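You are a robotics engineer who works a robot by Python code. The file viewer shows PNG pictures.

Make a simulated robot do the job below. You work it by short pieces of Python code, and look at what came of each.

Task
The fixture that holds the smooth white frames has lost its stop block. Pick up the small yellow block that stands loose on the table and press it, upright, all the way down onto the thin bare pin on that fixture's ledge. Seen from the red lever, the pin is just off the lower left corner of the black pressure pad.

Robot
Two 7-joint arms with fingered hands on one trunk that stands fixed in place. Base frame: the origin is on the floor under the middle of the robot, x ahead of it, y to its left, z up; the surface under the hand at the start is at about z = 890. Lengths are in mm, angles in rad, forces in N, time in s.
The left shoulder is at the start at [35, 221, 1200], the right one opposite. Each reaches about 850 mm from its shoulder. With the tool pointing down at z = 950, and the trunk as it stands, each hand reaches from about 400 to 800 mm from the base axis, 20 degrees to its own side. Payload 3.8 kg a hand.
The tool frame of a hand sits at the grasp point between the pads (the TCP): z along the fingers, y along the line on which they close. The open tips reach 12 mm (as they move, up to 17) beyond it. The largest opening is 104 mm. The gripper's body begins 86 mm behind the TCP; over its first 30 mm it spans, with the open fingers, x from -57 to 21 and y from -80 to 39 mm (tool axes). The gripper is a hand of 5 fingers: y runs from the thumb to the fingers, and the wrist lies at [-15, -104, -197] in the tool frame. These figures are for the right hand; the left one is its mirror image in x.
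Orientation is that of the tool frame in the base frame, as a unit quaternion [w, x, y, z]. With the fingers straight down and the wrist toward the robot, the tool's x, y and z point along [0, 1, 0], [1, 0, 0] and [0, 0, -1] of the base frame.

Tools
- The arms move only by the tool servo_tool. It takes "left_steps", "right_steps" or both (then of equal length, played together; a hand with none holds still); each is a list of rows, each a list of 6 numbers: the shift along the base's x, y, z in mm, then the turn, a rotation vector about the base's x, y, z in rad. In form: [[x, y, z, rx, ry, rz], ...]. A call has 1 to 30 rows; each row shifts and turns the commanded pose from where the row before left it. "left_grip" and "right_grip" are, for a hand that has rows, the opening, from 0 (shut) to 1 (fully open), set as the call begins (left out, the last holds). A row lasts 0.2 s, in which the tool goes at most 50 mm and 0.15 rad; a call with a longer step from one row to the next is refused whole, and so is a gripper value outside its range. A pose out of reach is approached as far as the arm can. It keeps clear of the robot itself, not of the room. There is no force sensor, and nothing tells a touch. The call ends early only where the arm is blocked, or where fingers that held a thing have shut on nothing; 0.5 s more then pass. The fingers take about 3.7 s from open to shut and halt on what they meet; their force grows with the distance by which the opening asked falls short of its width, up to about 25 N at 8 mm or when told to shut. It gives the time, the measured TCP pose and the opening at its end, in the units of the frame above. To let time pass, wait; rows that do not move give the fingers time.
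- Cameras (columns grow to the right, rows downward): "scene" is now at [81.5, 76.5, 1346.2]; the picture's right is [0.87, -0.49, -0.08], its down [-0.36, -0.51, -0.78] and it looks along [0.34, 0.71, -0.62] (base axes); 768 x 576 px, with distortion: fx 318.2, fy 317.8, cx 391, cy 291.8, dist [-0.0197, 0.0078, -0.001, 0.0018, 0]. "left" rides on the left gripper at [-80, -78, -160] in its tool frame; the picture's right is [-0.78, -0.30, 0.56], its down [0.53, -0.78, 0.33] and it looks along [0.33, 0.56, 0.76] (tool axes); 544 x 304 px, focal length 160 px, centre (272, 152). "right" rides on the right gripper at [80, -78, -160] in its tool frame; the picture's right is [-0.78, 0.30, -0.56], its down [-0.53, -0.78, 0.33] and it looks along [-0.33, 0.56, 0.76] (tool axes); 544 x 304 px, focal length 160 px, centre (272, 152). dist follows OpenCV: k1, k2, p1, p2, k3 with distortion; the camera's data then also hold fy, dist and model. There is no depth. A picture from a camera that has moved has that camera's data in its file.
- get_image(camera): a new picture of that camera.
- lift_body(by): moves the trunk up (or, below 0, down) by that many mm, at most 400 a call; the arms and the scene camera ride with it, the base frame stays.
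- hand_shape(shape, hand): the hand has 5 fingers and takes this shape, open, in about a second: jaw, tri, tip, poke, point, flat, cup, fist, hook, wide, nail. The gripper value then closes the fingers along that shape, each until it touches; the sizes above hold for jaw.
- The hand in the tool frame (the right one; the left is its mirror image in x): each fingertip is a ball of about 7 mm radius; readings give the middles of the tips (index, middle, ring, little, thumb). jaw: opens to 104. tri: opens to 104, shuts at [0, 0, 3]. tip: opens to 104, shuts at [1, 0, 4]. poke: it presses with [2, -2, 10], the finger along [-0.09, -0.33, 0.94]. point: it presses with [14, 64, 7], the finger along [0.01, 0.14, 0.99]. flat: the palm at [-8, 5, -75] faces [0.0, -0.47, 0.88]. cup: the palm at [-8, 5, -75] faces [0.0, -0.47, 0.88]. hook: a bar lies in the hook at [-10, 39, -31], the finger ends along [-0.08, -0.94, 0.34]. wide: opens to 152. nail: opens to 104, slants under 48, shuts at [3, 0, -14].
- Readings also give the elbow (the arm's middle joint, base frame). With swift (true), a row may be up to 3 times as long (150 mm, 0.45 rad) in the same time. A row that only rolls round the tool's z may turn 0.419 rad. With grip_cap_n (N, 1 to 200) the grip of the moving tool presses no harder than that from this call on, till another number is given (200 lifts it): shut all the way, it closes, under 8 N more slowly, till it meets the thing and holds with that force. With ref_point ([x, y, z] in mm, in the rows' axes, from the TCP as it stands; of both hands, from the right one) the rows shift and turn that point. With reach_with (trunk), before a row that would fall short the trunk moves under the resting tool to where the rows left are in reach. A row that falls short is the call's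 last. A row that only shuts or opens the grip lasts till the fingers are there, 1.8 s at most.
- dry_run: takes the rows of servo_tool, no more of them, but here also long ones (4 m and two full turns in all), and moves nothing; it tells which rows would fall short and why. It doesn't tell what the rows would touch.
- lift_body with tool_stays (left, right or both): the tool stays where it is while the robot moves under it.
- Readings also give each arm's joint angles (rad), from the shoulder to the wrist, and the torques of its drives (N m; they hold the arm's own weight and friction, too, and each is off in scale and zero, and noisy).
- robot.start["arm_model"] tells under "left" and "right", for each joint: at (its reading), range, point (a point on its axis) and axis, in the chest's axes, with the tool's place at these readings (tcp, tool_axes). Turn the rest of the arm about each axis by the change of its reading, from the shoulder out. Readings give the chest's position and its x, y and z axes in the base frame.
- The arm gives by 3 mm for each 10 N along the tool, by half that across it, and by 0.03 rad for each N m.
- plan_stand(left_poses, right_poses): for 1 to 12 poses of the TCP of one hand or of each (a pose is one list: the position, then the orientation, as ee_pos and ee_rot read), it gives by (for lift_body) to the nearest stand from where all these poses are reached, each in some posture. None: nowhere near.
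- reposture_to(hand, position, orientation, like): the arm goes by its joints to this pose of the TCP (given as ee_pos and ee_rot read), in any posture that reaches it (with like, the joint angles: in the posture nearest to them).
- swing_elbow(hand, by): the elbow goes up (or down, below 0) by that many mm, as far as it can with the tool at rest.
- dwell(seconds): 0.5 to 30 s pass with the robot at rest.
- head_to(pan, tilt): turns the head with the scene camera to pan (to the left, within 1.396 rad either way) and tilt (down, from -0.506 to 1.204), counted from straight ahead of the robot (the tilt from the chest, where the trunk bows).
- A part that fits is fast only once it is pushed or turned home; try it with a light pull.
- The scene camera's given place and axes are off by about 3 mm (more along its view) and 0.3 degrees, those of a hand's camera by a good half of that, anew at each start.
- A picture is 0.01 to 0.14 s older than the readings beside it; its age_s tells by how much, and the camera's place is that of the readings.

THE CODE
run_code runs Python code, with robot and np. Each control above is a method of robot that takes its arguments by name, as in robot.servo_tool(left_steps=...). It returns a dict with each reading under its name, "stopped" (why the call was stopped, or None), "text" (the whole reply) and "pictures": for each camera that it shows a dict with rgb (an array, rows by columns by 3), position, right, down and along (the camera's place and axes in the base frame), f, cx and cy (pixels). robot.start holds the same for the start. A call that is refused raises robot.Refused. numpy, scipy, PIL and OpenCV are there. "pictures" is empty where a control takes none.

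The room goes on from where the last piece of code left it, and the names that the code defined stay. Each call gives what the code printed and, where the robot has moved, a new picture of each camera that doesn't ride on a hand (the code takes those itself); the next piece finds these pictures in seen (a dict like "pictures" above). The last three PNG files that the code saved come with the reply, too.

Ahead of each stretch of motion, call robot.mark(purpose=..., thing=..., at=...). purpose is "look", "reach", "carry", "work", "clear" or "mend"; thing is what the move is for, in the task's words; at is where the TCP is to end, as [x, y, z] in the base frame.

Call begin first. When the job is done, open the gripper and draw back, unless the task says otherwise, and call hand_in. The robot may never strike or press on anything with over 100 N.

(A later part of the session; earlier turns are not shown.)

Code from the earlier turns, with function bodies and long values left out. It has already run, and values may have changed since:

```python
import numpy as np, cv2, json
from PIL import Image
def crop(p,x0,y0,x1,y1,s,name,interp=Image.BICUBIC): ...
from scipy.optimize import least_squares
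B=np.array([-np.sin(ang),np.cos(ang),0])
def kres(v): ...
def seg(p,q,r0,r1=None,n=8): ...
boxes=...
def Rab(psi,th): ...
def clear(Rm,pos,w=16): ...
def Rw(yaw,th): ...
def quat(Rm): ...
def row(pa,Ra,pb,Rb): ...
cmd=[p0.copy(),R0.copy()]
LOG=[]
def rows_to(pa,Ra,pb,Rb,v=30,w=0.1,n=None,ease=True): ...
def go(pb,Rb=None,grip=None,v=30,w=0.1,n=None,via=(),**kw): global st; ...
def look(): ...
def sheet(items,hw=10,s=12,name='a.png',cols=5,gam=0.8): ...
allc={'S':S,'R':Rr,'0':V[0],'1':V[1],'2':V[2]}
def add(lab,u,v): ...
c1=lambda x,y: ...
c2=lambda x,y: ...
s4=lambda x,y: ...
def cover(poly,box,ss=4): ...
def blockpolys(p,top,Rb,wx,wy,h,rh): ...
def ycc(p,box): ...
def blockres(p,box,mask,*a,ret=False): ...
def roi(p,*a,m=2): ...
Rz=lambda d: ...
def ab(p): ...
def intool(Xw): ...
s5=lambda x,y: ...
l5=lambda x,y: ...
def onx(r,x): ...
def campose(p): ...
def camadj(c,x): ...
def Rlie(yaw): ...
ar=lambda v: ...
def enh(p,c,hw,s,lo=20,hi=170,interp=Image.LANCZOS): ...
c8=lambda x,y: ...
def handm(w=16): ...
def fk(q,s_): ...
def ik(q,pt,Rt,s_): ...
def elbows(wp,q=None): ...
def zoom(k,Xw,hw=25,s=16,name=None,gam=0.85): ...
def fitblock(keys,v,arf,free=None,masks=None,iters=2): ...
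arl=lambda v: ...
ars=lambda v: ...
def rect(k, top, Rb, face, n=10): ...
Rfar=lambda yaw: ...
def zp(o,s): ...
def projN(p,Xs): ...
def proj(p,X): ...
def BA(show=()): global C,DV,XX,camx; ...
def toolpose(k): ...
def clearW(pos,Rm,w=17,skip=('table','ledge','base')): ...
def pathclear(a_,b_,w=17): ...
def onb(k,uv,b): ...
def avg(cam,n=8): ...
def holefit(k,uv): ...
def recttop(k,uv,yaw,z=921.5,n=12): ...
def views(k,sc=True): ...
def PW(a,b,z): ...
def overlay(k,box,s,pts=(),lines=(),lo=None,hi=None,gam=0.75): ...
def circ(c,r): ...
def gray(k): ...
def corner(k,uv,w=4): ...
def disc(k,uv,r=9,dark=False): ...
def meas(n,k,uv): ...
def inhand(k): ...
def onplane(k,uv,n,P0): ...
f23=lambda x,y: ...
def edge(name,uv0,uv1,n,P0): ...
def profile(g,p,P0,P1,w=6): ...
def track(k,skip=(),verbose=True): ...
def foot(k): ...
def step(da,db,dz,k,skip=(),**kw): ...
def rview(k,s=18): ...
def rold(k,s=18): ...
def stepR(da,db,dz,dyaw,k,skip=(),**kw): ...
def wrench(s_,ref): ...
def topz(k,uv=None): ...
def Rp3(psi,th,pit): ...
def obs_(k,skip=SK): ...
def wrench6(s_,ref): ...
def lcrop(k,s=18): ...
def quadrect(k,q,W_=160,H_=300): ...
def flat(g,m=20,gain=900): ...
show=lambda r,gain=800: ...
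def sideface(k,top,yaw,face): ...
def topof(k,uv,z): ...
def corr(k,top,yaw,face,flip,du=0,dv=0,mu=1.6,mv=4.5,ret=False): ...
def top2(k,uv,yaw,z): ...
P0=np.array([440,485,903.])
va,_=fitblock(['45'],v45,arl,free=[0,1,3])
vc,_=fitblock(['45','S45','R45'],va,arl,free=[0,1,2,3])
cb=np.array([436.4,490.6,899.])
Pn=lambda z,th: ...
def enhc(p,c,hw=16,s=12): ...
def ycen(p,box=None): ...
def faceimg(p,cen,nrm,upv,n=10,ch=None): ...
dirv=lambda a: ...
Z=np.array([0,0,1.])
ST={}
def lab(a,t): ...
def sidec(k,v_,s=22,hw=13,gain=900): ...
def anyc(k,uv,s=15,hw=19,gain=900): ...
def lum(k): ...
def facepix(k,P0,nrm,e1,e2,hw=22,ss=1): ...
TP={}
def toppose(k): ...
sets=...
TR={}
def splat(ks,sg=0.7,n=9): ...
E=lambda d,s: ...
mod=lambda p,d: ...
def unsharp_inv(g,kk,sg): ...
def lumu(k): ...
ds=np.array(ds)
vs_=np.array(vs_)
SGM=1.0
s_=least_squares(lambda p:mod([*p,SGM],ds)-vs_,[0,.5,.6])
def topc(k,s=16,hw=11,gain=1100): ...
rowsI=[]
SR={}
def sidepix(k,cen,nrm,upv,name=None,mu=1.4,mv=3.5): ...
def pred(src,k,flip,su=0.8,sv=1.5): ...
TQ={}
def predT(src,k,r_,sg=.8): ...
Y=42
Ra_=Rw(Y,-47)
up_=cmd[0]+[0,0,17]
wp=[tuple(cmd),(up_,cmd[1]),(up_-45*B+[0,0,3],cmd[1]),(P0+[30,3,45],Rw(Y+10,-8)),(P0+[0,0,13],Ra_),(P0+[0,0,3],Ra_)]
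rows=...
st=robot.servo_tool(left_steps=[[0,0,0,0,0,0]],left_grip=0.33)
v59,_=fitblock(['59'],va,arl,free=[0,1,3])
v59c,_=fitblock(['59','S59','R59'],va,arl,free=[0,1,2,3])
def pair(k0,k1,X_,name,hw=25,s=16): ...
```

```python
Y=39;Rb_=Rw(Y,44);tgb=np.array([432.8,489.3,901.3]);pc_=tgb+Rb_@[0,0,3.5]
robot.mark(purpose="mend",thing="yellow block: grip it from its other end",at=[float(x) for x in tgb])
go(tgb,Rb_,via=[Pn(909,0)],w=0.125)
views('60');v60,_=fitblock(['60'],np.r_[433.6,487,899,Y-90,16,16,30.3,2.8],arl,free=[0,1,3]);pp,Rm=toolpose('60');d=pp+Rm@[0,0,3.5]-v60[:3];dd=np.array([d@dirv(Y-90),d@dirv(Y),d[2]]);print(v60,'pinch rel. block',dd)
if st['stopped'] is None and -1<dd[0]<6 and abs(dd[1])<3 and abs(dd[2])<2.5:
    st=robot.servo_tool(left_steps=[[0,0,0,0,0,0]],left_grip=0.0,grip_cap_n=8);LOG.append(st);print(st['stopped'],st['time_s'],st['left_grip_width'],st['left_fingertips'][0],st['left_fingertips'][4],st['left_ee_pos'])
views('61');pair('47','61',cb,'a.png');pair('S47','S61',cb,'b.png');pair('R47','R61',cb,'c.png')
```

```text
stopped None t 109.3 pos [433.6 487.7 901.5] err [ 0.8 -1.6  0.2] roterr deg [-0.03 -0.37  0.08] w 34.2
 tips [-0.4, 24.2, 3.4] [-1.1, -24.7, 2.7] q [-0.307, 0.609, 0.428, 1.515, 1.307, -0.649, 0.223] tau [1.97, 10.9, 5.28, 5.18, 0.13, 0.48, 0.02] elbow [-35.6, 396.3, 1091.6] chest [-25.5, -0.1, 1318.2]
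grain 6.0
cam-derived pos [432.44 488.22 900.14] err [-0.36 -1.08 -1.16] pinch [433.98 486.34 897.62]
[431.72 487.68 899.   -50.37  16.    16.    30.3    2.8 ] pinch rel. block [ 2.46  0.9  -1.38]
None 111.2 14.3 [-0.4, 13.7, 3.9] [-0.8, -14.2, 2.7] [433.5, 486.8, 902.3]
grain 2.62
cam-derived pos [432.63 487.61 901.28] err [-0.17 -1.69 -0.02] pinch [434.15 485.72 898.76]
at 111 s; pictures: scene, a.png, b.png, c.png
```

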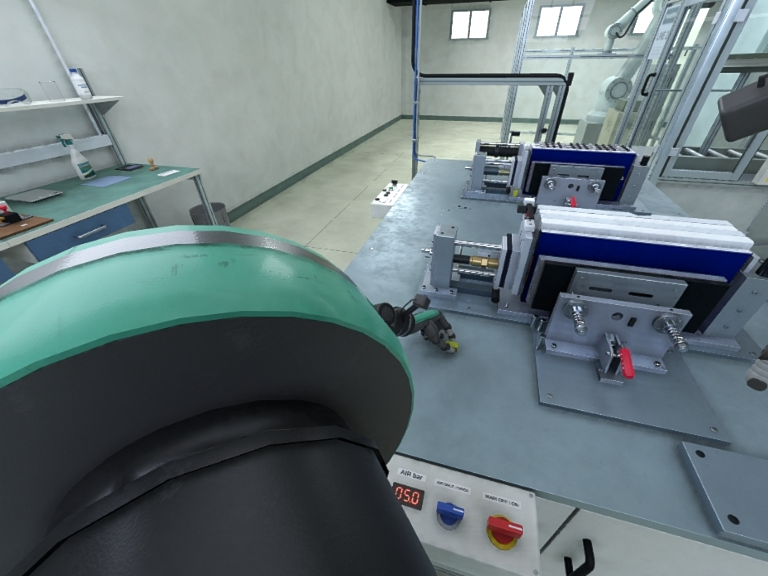

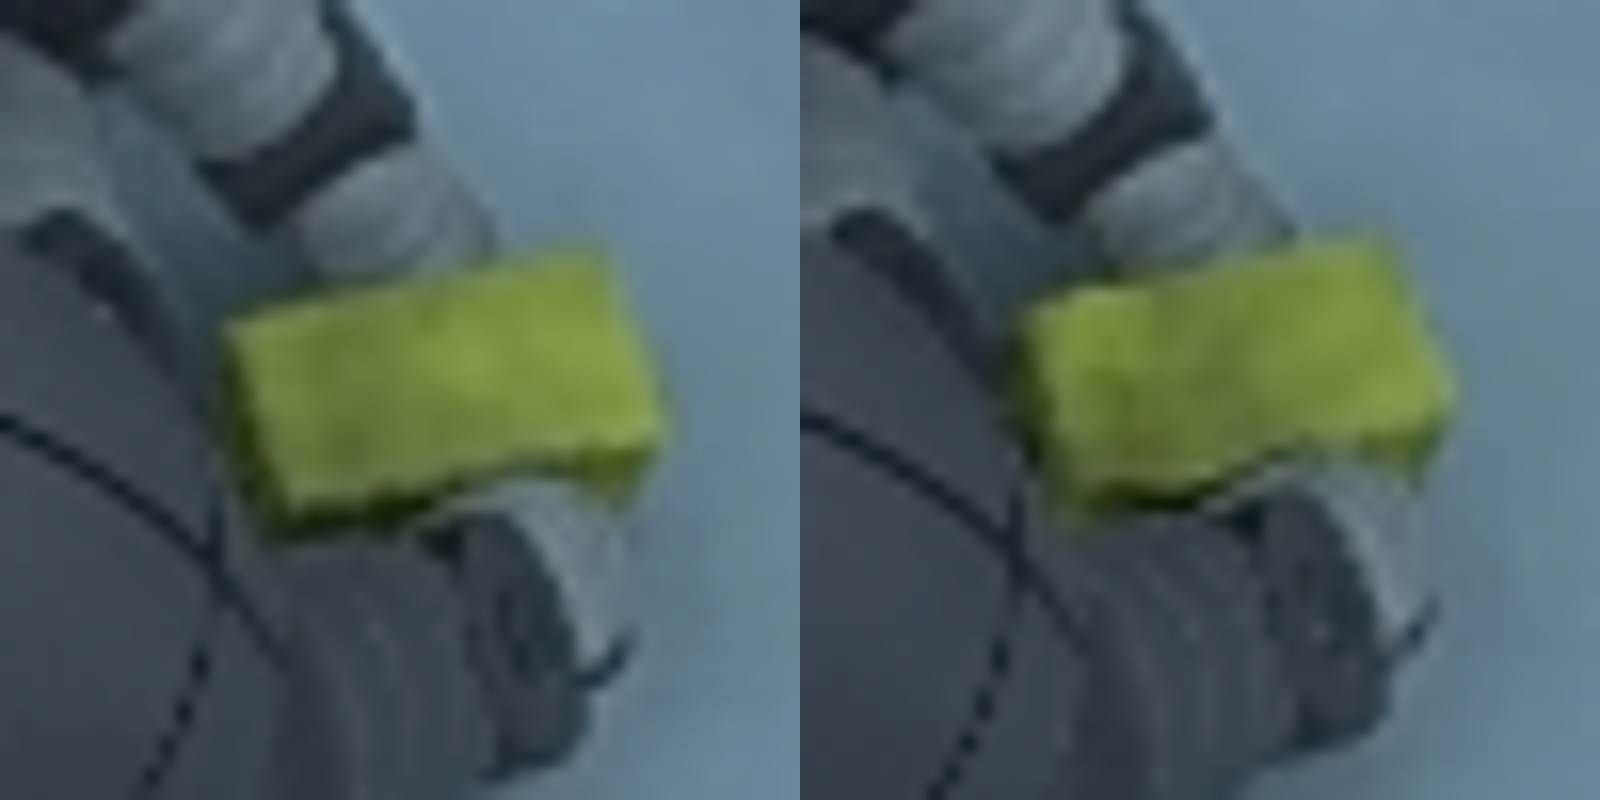

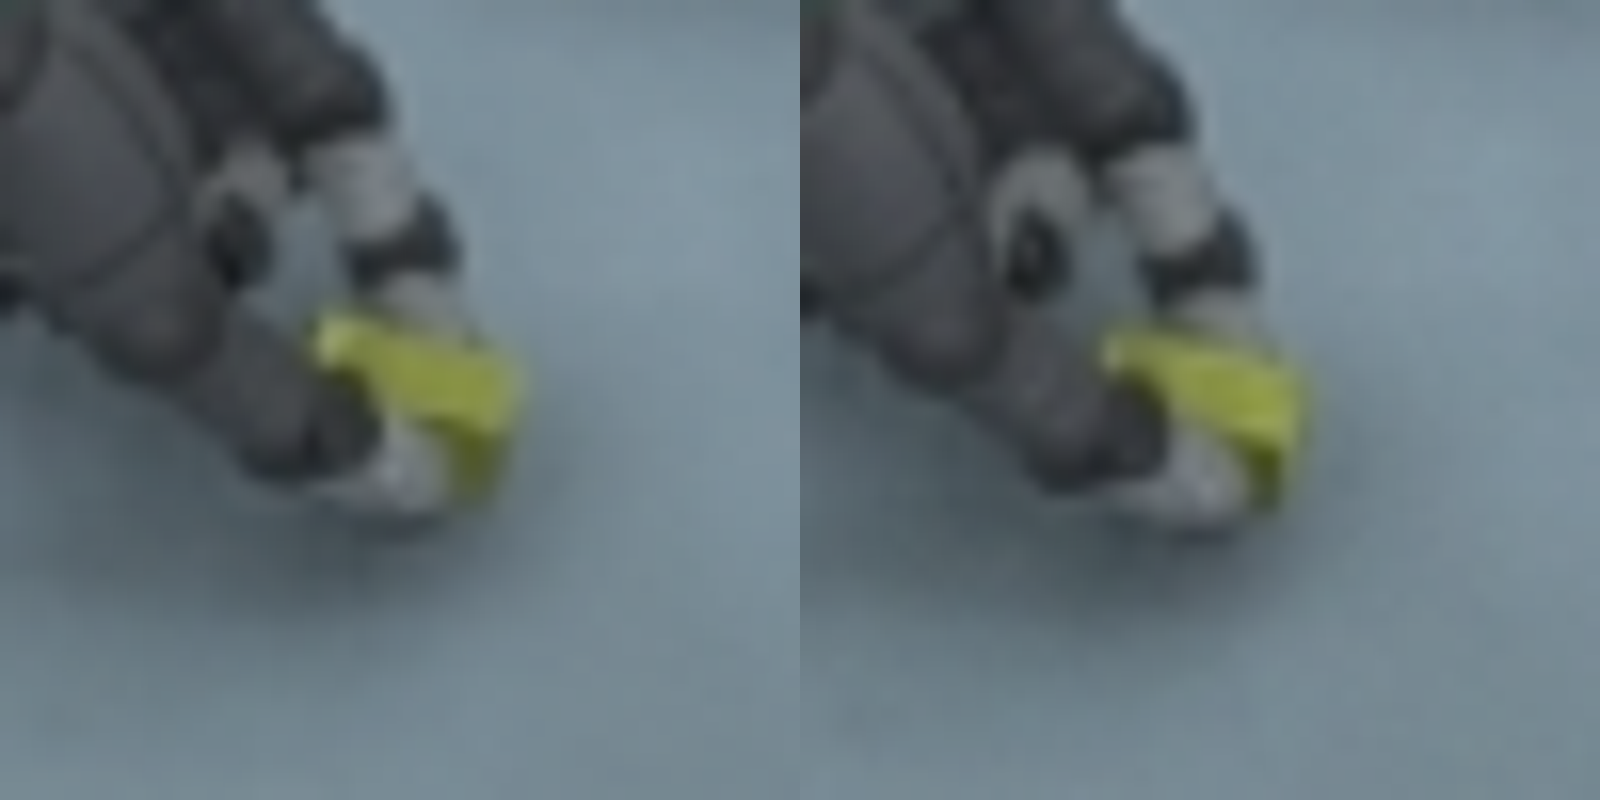

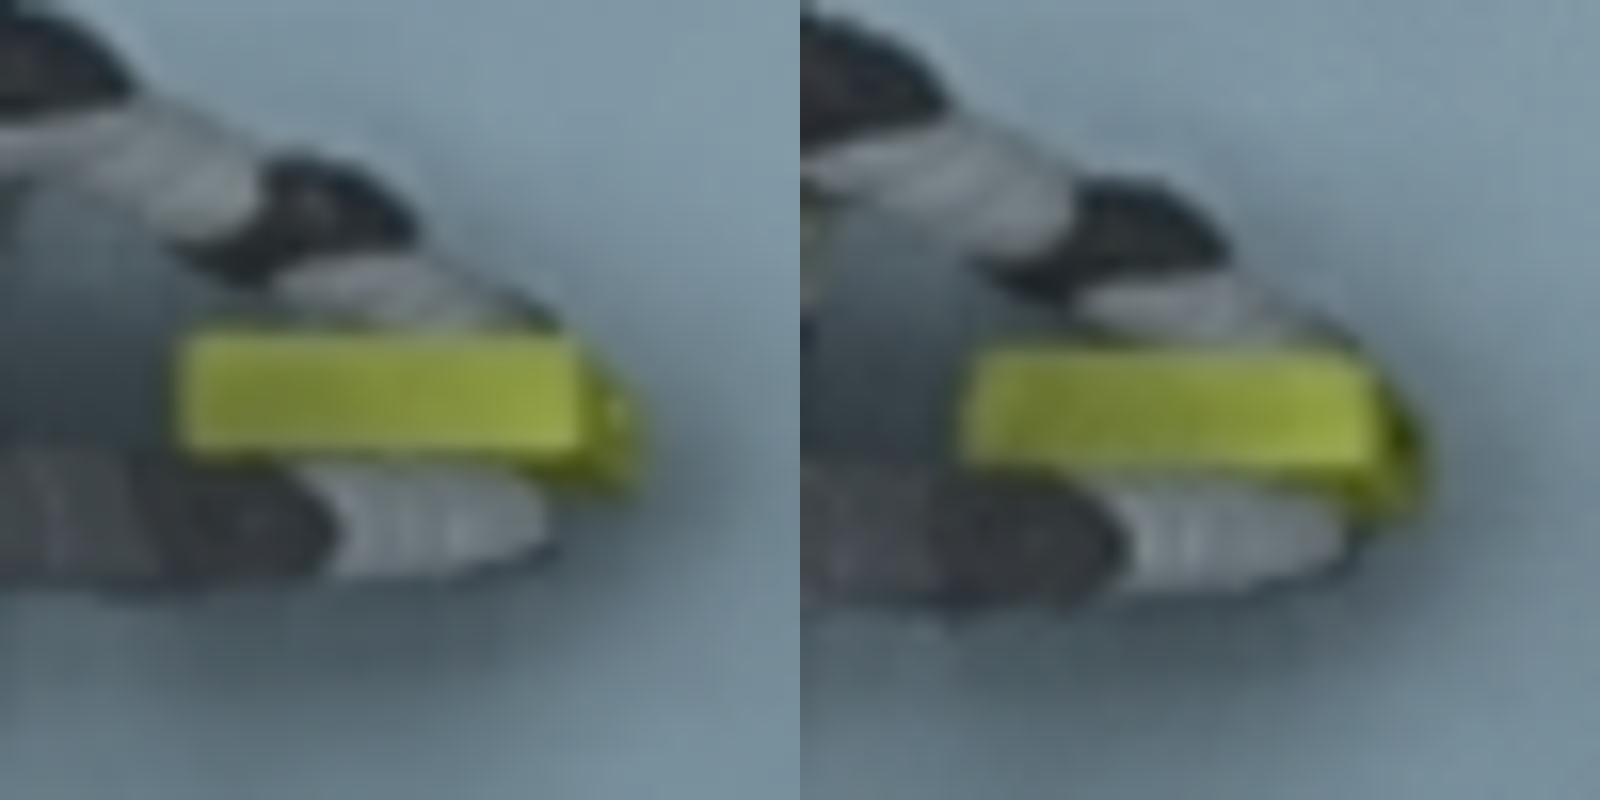

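```python
allc['61']['rgb']=avg('left',10);allc['R61']['rgb']=avg('right',12);allc['S61']['rgb']=avg('scene',4)
for k in('61','R61','S61'):C[k]=camadj(k,camx)
def nc(k,box,hw=20,s=11,hh=None):
    hh=hh or hw;u,v=np.round(ycen(allc[k],box)).astype(int);a=np.pad(allc[k]['rgb'],((40,40),(40,40),(0,0)))[v+40-hh:v+40+hh,u+40-hw:u+40+hw].astype(float)
    m=(a[...,1]-a[...,2])>30;a=(a*170/np.percentile(a[...,1][m],90)).clip(0,255)
    return lab(np.array(Image.fromarray(a.astype(np.uint8)).resize((2*hw*s,2*hh*s),Image.LANCZOS)),k)
Image.fromarray(np.vstack([np.hstack([nc(k,(230,130,350,260)) for k in r_]) for r_ in (('11','12','60','17'),('46','49','45','59'),('2','3','18','50'))])).save('a.png')
Image.fromarray(np.vstack([np.hstack([nc(k,(0,80,110,150),18,13,12) for k in r_]) for r_ in (('R11','R12','R59','R61'),('R44','R45','R46','R47'),('R15','R17','R18','R19'),('R48','R49','R50','R51'))])).save('b.png')
```

```text
grain 4.61
grain 3.6
grain 0.62
at 111 s; pictures: a.png, b.png
```

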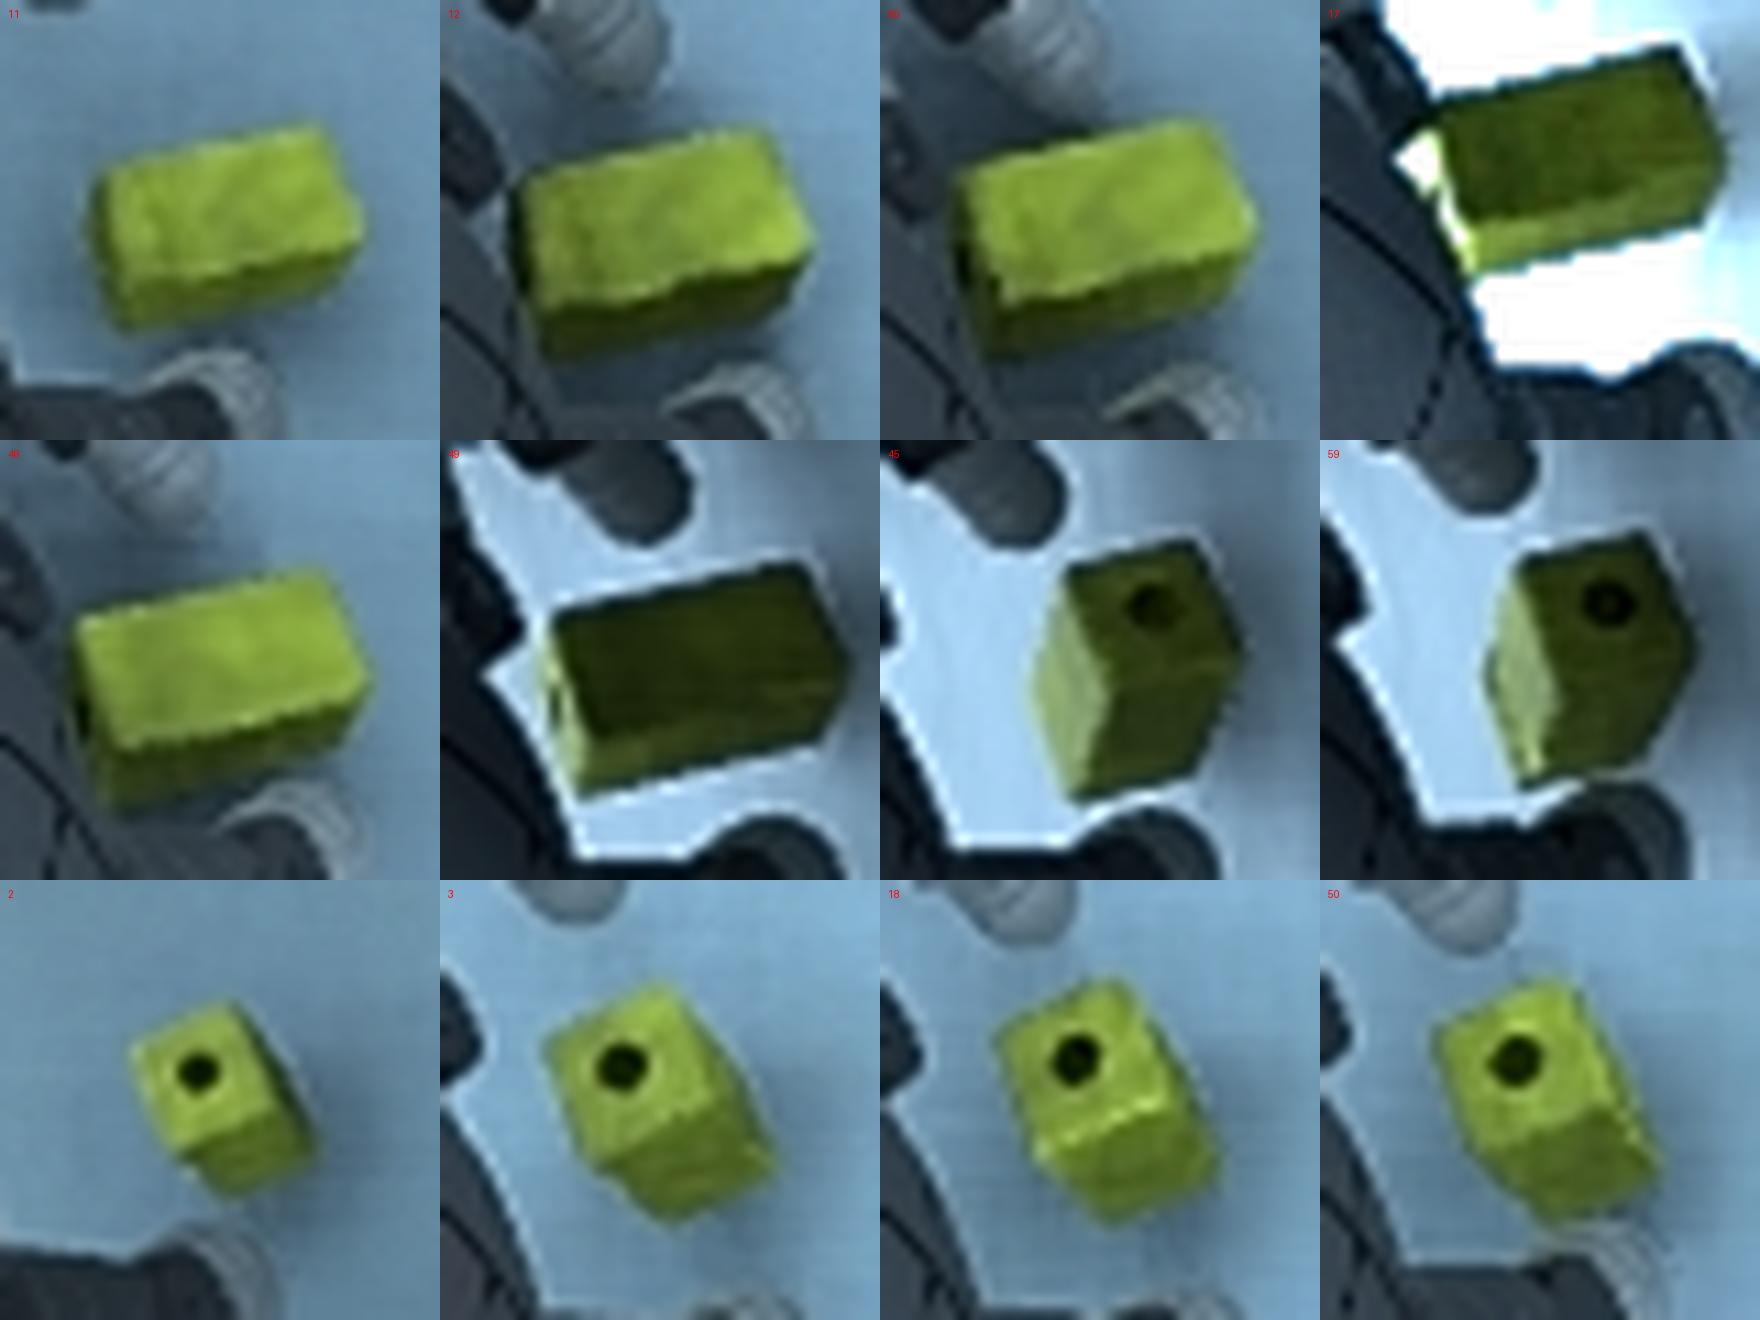

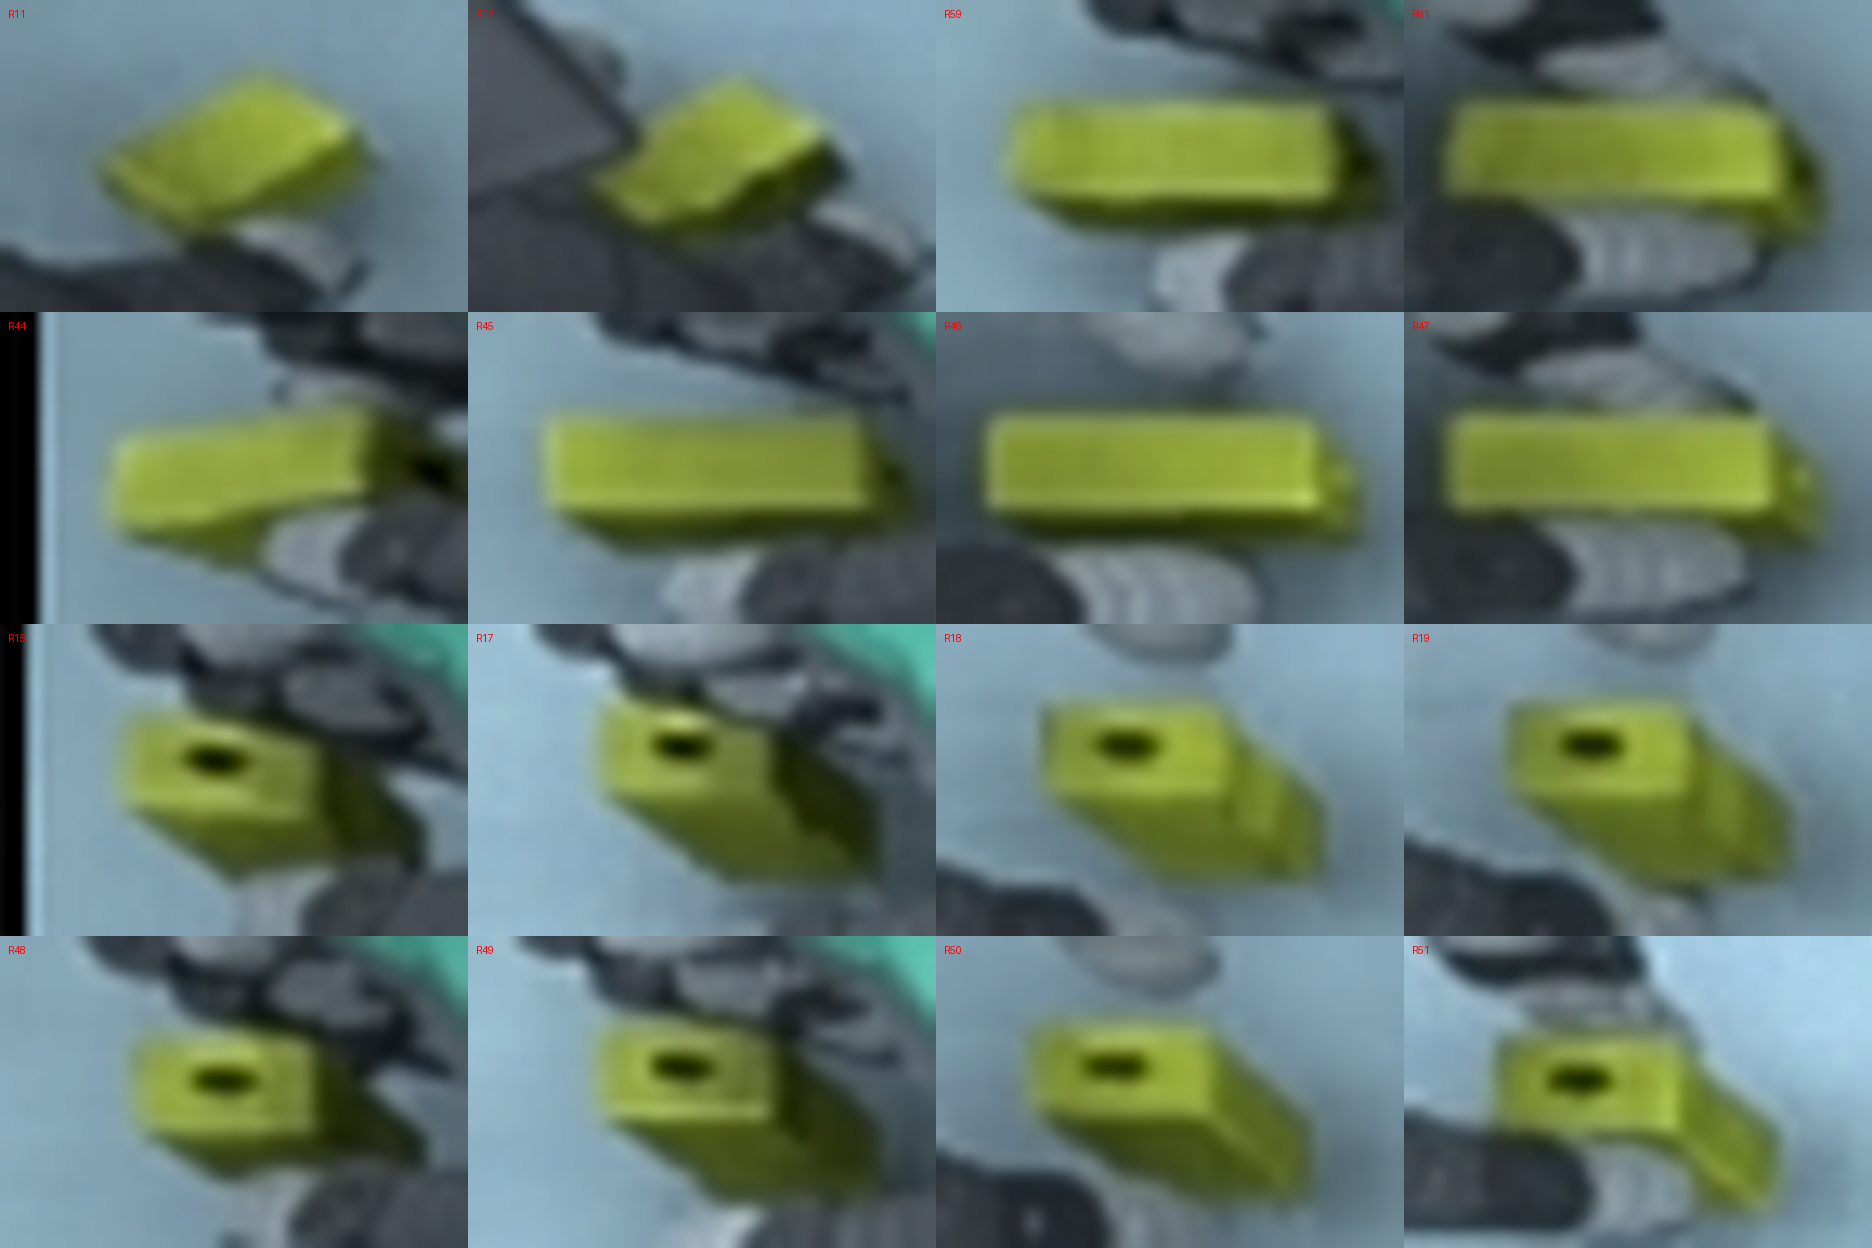

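```python
print(boxes)
for psi in (0,10,75,80,85,90,-90):
    out=[]
    for th in (10,20,30,35,40,45,50,55,60,70):
        th_=th if psi>-45 else -th
        Rt_=Rw(46+psi,th_);o=[]
        for dz in (0,12,22):
            c_=clearW(PW(0,0,939.5+dz)-Rt_@[0,0,3.5],Rt_,20);o.append('%.0f%s'%(c_[0],c_[1][:3]))
        out.append('%d:%s'%(th_,'/'.join(o)))
    print(psi,' '.join(out))
for psi in (80,90):
    for th in (30,40,50,60):
        Rt_=Rw(46+psi,th);ps_=[[float(x) for x in (*(PW(0,db,939.5+dz)-Rt_@[0,0,3.5]),*quat(Rt_))] for db,dz in((0,-8),(0,24),(-50,26))]
        r=robot.plan_stand(left_poses=ps_);print(psi,th,r['text'][:200].replace('\n',' '))
```

```text
{'push': ([4.5, 14, 952], [26, 160, 1120]), 'mid': ([-40, 32, 950], [8, 130, 1075]), 'frames': ([38, 33, 920], [500, 160, 1152]), 'pad': ([54, -22, 945], [450, 30, 1080]), 'pad2': ([45, 5, 925], [450, 35, 1080]), 'clamp': ([85, -97, 905], [350, -80, 1049]), 'midpl': ([115, -50, 950], [330, -20, 1085]), 'spring': ([105, -185, 995], [140, -90, 1035]), 'bolts': ([58, -110, 900], [90, -35, 942]), 'ledge': ([-22, -11, 900], [500, 160, 916]), 'knob': ([np.float64(-44.12010094124401), np.float64(-4.537632977151905), np.float64(928.3422102281684)], [np.float64(-23.12010094124401), 50, np.float64(949.3422102281684)]), 'base': ([-250, -25, 890], [500, 200, 903]), 'table': ([-900, -900, 800], [900, 900, 890]), 'cyl': ([-200, 30, 900], [-150, 150, 1090]), 'rods': ([-160, 55, 930], [-30, 130, 1060]), 'p3': ([-40, 33, 945], [-26, 130, 1075])}
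0 10:-10mid/-10mid/-10mid 20:-10mid/-10mid/-10mid 30:-10mid/-10mid/-10mid 35:-10mid/-10mid/-10mid 40:-9mid/-9mid/-9mid 45:-9mid/-9mid/-9mid 50:-9mid/-9mid/-9mid 55:-9kno/-9mid/-9mid 60:-10kno/-9mid/-9mid 70:-10kno/-8mid/-8mid
10 10:-8mid/-8mid/-8mid 20:-6mid/-6mid/-6mid 30:-5mid/-5mid/-5mid 35:-4mid/-4mid/-4mid 40:-4mid/-4mid/-4mid 45:-4mid/-4mid/-4mid 50:-6kno/-3mid/-3mid 55:-8kno/-3mid/-3mid 60:-10kno/-3mid/-3mid 70:-10kno/-5kno/-2mid
75 10:-26fra/-26fra/-26fra 20:-2kno/4pad/4pad 30:-3kno/4kno/9pad 35:-4kno/4kno/10pus 40:-4kno/4kno/10pus 45:-5kno/4kno/10pus 50:-6kno/4kno/10pus 55:-6kno/4kno/10pus 60:-7kno/3kno/10pus 70:-8kno/1kno/10kno
80 10:-30fra/-30fra/-30fra 20:-2kno/-2fra/-2fra 30:-6cla/1cla/5pad 35:-4cla/-0cla/5cla 40:-4kno/2cla/5cla 45:-5kno/4kno/8cla 50:-5kno/4spr/9pus 55:-8spr/-4spr/2spr 60:-6spr/-6spr/-4spr 70:-6kno/1spr/1spr
85 10:-30fra/-30fra/-30fra 20:-9fra/-9fra/-9fra 30:-13cla/-6cla/1cla 35:-15cla/-9cla/-3cla 40:-10cla/-8cla/-5cla 45:-7spr/-4cla/-3cla 50:-15spr/-6spr/1spr 55:-24spr/-17spr/-9spr 60:-24spr/-24spr/-20spr 70:-17spr/-17spr/-17spr
90 10:-30fra/-30fra/-30fra 20:-17fra/-17fra/-17fra 30:-19cla/-12cla/-5cla 35:-24cla/-17cla/-10cla 40:-21cla/-19cla/-14cla 45:-15spr/-15cla/-14cla 50:-24spr/-15spr/-9cla 55:-35spr/-26spr/-18spr 60:-41spr/-38spr/-30spr 70:-34spr/-35spr/-35spr
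-90 -10:-18pus/-18pus/-18pus -20:-11pus/-11pus/-11pus -30:-8pus/-8pus/-8pus -35:-4kno/-3pus/-3pus -40:-4kno/3pus/3pus -45:-4kno/3kno/7pus -50:-4kno/3kno/7pus -55:-4kno/2kno/7pus -60:-4kno/2kno/7pus -70:-4kno/1kno/6pus
80 30 by: -300.0
80 40 by: -300.0
80 50 by: -300.0
80 60 by: -300.0
90 30 by: -300.0
90 40 by: -300.0
90 50 by: -300.0
90 60 by: -300.0
at 111 s; pictures: scene
```

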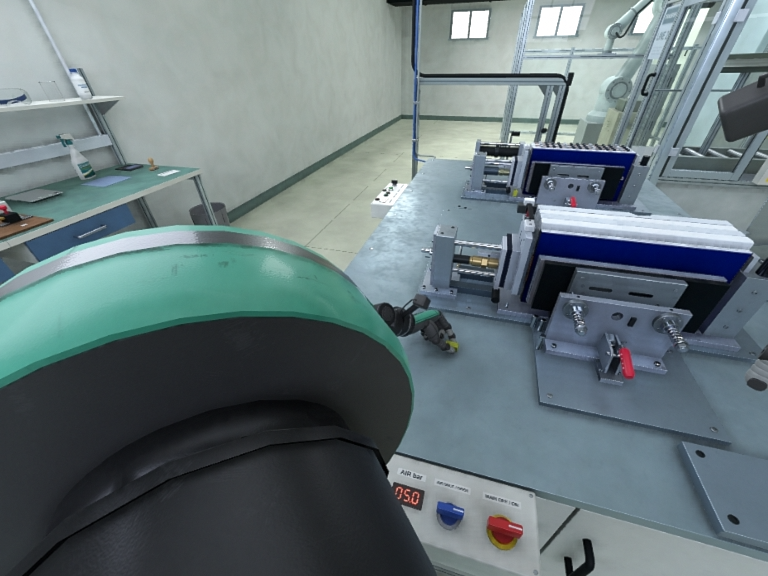

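```python
for psi in (-90,-86,-82,-78):
    for th in (-40,-46,-52):
        Rt_=Rw(46+psi,th);print(psi,th,[['%.1f%s'%clearW(PW(0,0,z_)-Rt_@[0,0,3.5],Rt_,w_) for z_ in(940,943,946,949,952,964)] for w_ in (15,20)])
Rs=Rw(46-88,-46)
pc_=cmd[0]+Rb_@[0,0,3.5]-10*dirv(Y-90)
TT=lambda P_,R_:(P_-R_@[0,0,3.5],R_)
wp=[tuple(cmd),TT(pc_,Rb_),TT(pc_+[0,0,22],Rw(Y-3,36)),TT(PW(-70,-120,960),Rw(0,-5)),TT(PW(0,-45,966),Rs),TT(PW(0,0,964),Rs),TT(PW(0,0,935),Rs)]
elbows(wp);print([pathclear(wp[i],wp[i+1],15) for i in range(len(wp)-1)])
print(robot.dry_run(left_steps=[row(*wp[i],*wp[i+1]) for i in range(len(wp)-1)])['text'])
print([np.linalg.norm(row(*wp[i],*wp[i+1])[3:]).round(2) for i in range(len(wp)-1)],np.linalg.norm(row(*wp[2],*wp[4])[3:]))
```

```text
-90 -40 [['-2.0knob', '-0.5knob', '1.2knob', '3.0push', '3.0push', '3.0push'], ['-3.8knob', '-2.4knob', '-0.6knob', '1.5knob', '3.0push', '3.0push']]
-90 -46 [['-2.1knob', '-0.7knob', '0.9knob', '2.8knob', '4.9knob', '6.6push'], ['-3.9knob', '-2.6knob', '-0.9knob', '1.2knob', '3.3knob', '6.6push']]
-90 -52 [['-2.0knob', '-0.9knob', '0.6knob', '2.4knob', '4.5knob', '6.6push'], ['-4.0knob', '-2.8knob', '-1.2knob', '0.8knob', '3.0knob', '6.6push']]
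-86 -40 [['-1.1knob', '0.1knob', '1.5push', '1.5push', '1.5push', '1.5push'], ['-3.0knob', '-1.7knob', '-0.1knob', '1.5push', '1.5push', '1.5push']]
-86 -46 [['-1.1knob', '0.0knob', '1.5knob', '3.3knob', '5.2knob', '5.7push'], ['-3.0knob', '-1.8knob', '-0.3knob', '1.5knob', '3.5knob', '5.5push']]
-86 -52 [['-1.1knob', '-0.1knob', '1.3knob', '3.0knob', '5.0knob', '5.7push'], ['-2.9knob', '-1.9knob', '-0.5knob', '1.3knob', '3.3knob', '5.5push']]
-82 -40 [['-0.3knob', '-0.1push', '-0.1push', '-0.1push', '-0.1push', '-0.1push'], ['-2.1knob', '-1.1knob', '-0.1push', '-0.1push', '-0.1push', '-0.1push']]
-82 -46 [['-0.2knob', '0.9knob', '2.1knob', '3.7knob', '4.8push', '4.8push'], ['-2.1knob', '-1.2knob', '0.2knob', '1.9knob', '3.8knob', '4.4push']]
-82 -52 [['-0.1knob', '0.8knob', '2.0knob', '3.6knob', '4.7push', '4.7push'], ['-2.1knob', '-1.2knob', '0.1knob', '1.8knob', '3.7knob', '4.4push']]
-78 -40 [['-1.6push', '-1.6push', '-1.6push', '-1.6push', '-1.6push', '-1.6push'], ['-1.6push', '-1.6push', '-1.6push', '-1.6push', '-1.6push', '-1.6push']]
-78 -46 [['0.7knob', '1.5knob', '2.7knob', '4.2knob', '3.8push', '3.8push'], ['-1.2knob', '-0.4knob', '0.7knob', '2.2knob', '3.3push', '3.3push']]
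-78 -52 [['0.8knob', '1.5knob', '2.6knob', '4.1knob', '3.8push', '3.8push'], ['-1.2knob', '-0.4knob', '0.7knob', '2.2knob', '3.3push', '3.3push']]
0 [-0.32  0.61  0.45  1.5   1.34 -0.67  0.19] elbow [-405. -552. 1091.] min z 1090 wrist [-299. -246. 1033.]
1 [-0.36  0.7   0.44  1.61  1.17 -0.73  0.35] elbow [-420. -538. 1109.] min z 1093 wrist [-283. -241. 1074.]
2 [ 0.18  1.   -0.13  1.54  0.89 -0.97  0.04] elbow [-372. -431. 1163.] min z 1115 wrist [-143. -194. 1161.]
3 [ 0.44  0.95 -0.48  1.33  0.85 -0.5  -0.84] elbow [-332. -411. 1164.] min z 1161 wrist [-100. -183. 1116.]
4 [ 0.63  0.87 -0.55  1.06  1.1  -0.47 -1.16] elbow [-295. -397. 1169.] min z 1165 wrist [-100. -138. 1114.]
5 [ 0.63  0.82 -0.56  0.97  1.16 -0.42 -1.26] elbow [-283. -401. 1160.] min z 1160 wrist [-100. -138. 1085.]
[(np.float64(140.9), 'cyl'), (np.float64(138.1), 'cyl'), (np.float64(90.2), 'knob'), (np.float64(31.4), 'pad'), (np.float64(6.2), 'push'), (np.float64(-2.7), 'knob')]
every row is in reach
left fingertips at the last pose, as now bent (base frame): [[648.0, 505.0, 934.0], [612.0, 490.0, 980.0], [614.0, 497.0, 998.0], [616.0, 500.0, 1009.0], [627.0, 522.0, 935.0]]
[np.float64(0.0), np.float64(0.15), np.float64(0.94), np.float64(1.01), np.float64(0.0), np.float64(0.0)] 1.8880829229563143
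at 111 s; pictures: scene
```

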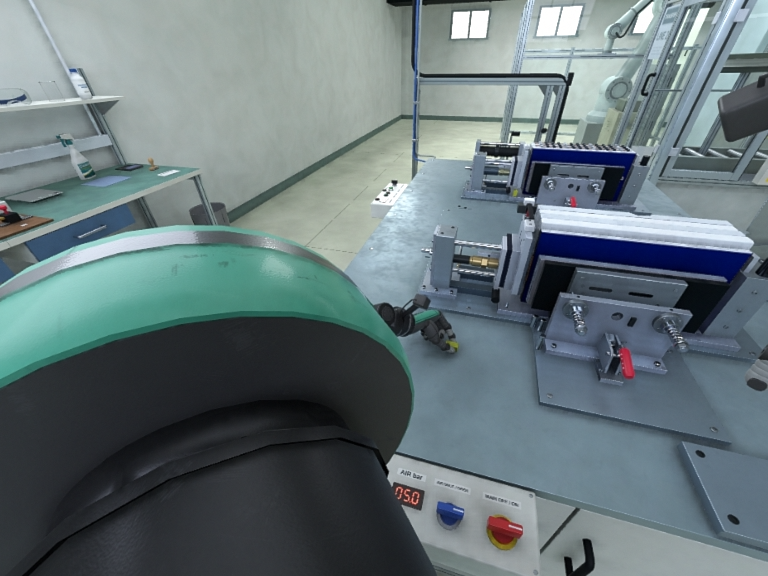

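```python
tg=cmd[0]-10.3*dirv(Y-90)+[0,0,0.3]
robot.mark(purpose="reach",thing="small yellow block: pinch it near its top end",at=[float(x) for x in tg])
d=np.array(row(*cmd,tg,cmd[1]))
st=robot.servo_tool(left_steps=[[0.]*6,[0.]*6,list(map(float,d/2)),list(map(float,d/2))],left_grip=0.23);cmd[0]=tg;LOG.append(st);print(st['stopped'],st['time_s'],st['left_grip_width'],st['left_ee_pos'])
views('62');v62,_=fitblock(['62'],v60,arl,free=[0,1,3]);pp,Rm=toolpose('62');d=pp+Rm@[0,0,3.5]-v62[:3];dd=np.array([d@dirv(Y-90),d@dirv(Y),d[2]]);print(v62,'pinch rel. block',dd)
pair('61','62',cb,'a.png');pair('S61','S62',cb,'b.png');pair('R61','R62',cb,'c.png')
```

```text
None 113.3 24.8 [426.0, 495.0, 901.6]
grain 3.68
cam-derived pos [426.02 497.7  901.74] err [-0.3   0.39  0.14] pinch [427.54 495.81 899.23]
[434.01 488.88 899.   -53.01  16.    16.    30.3    2.8 ] pinch rel. block [-9.45 -0.67  0.23]
at 113 s; pictures: scene, a.png, b.png, c.png
```

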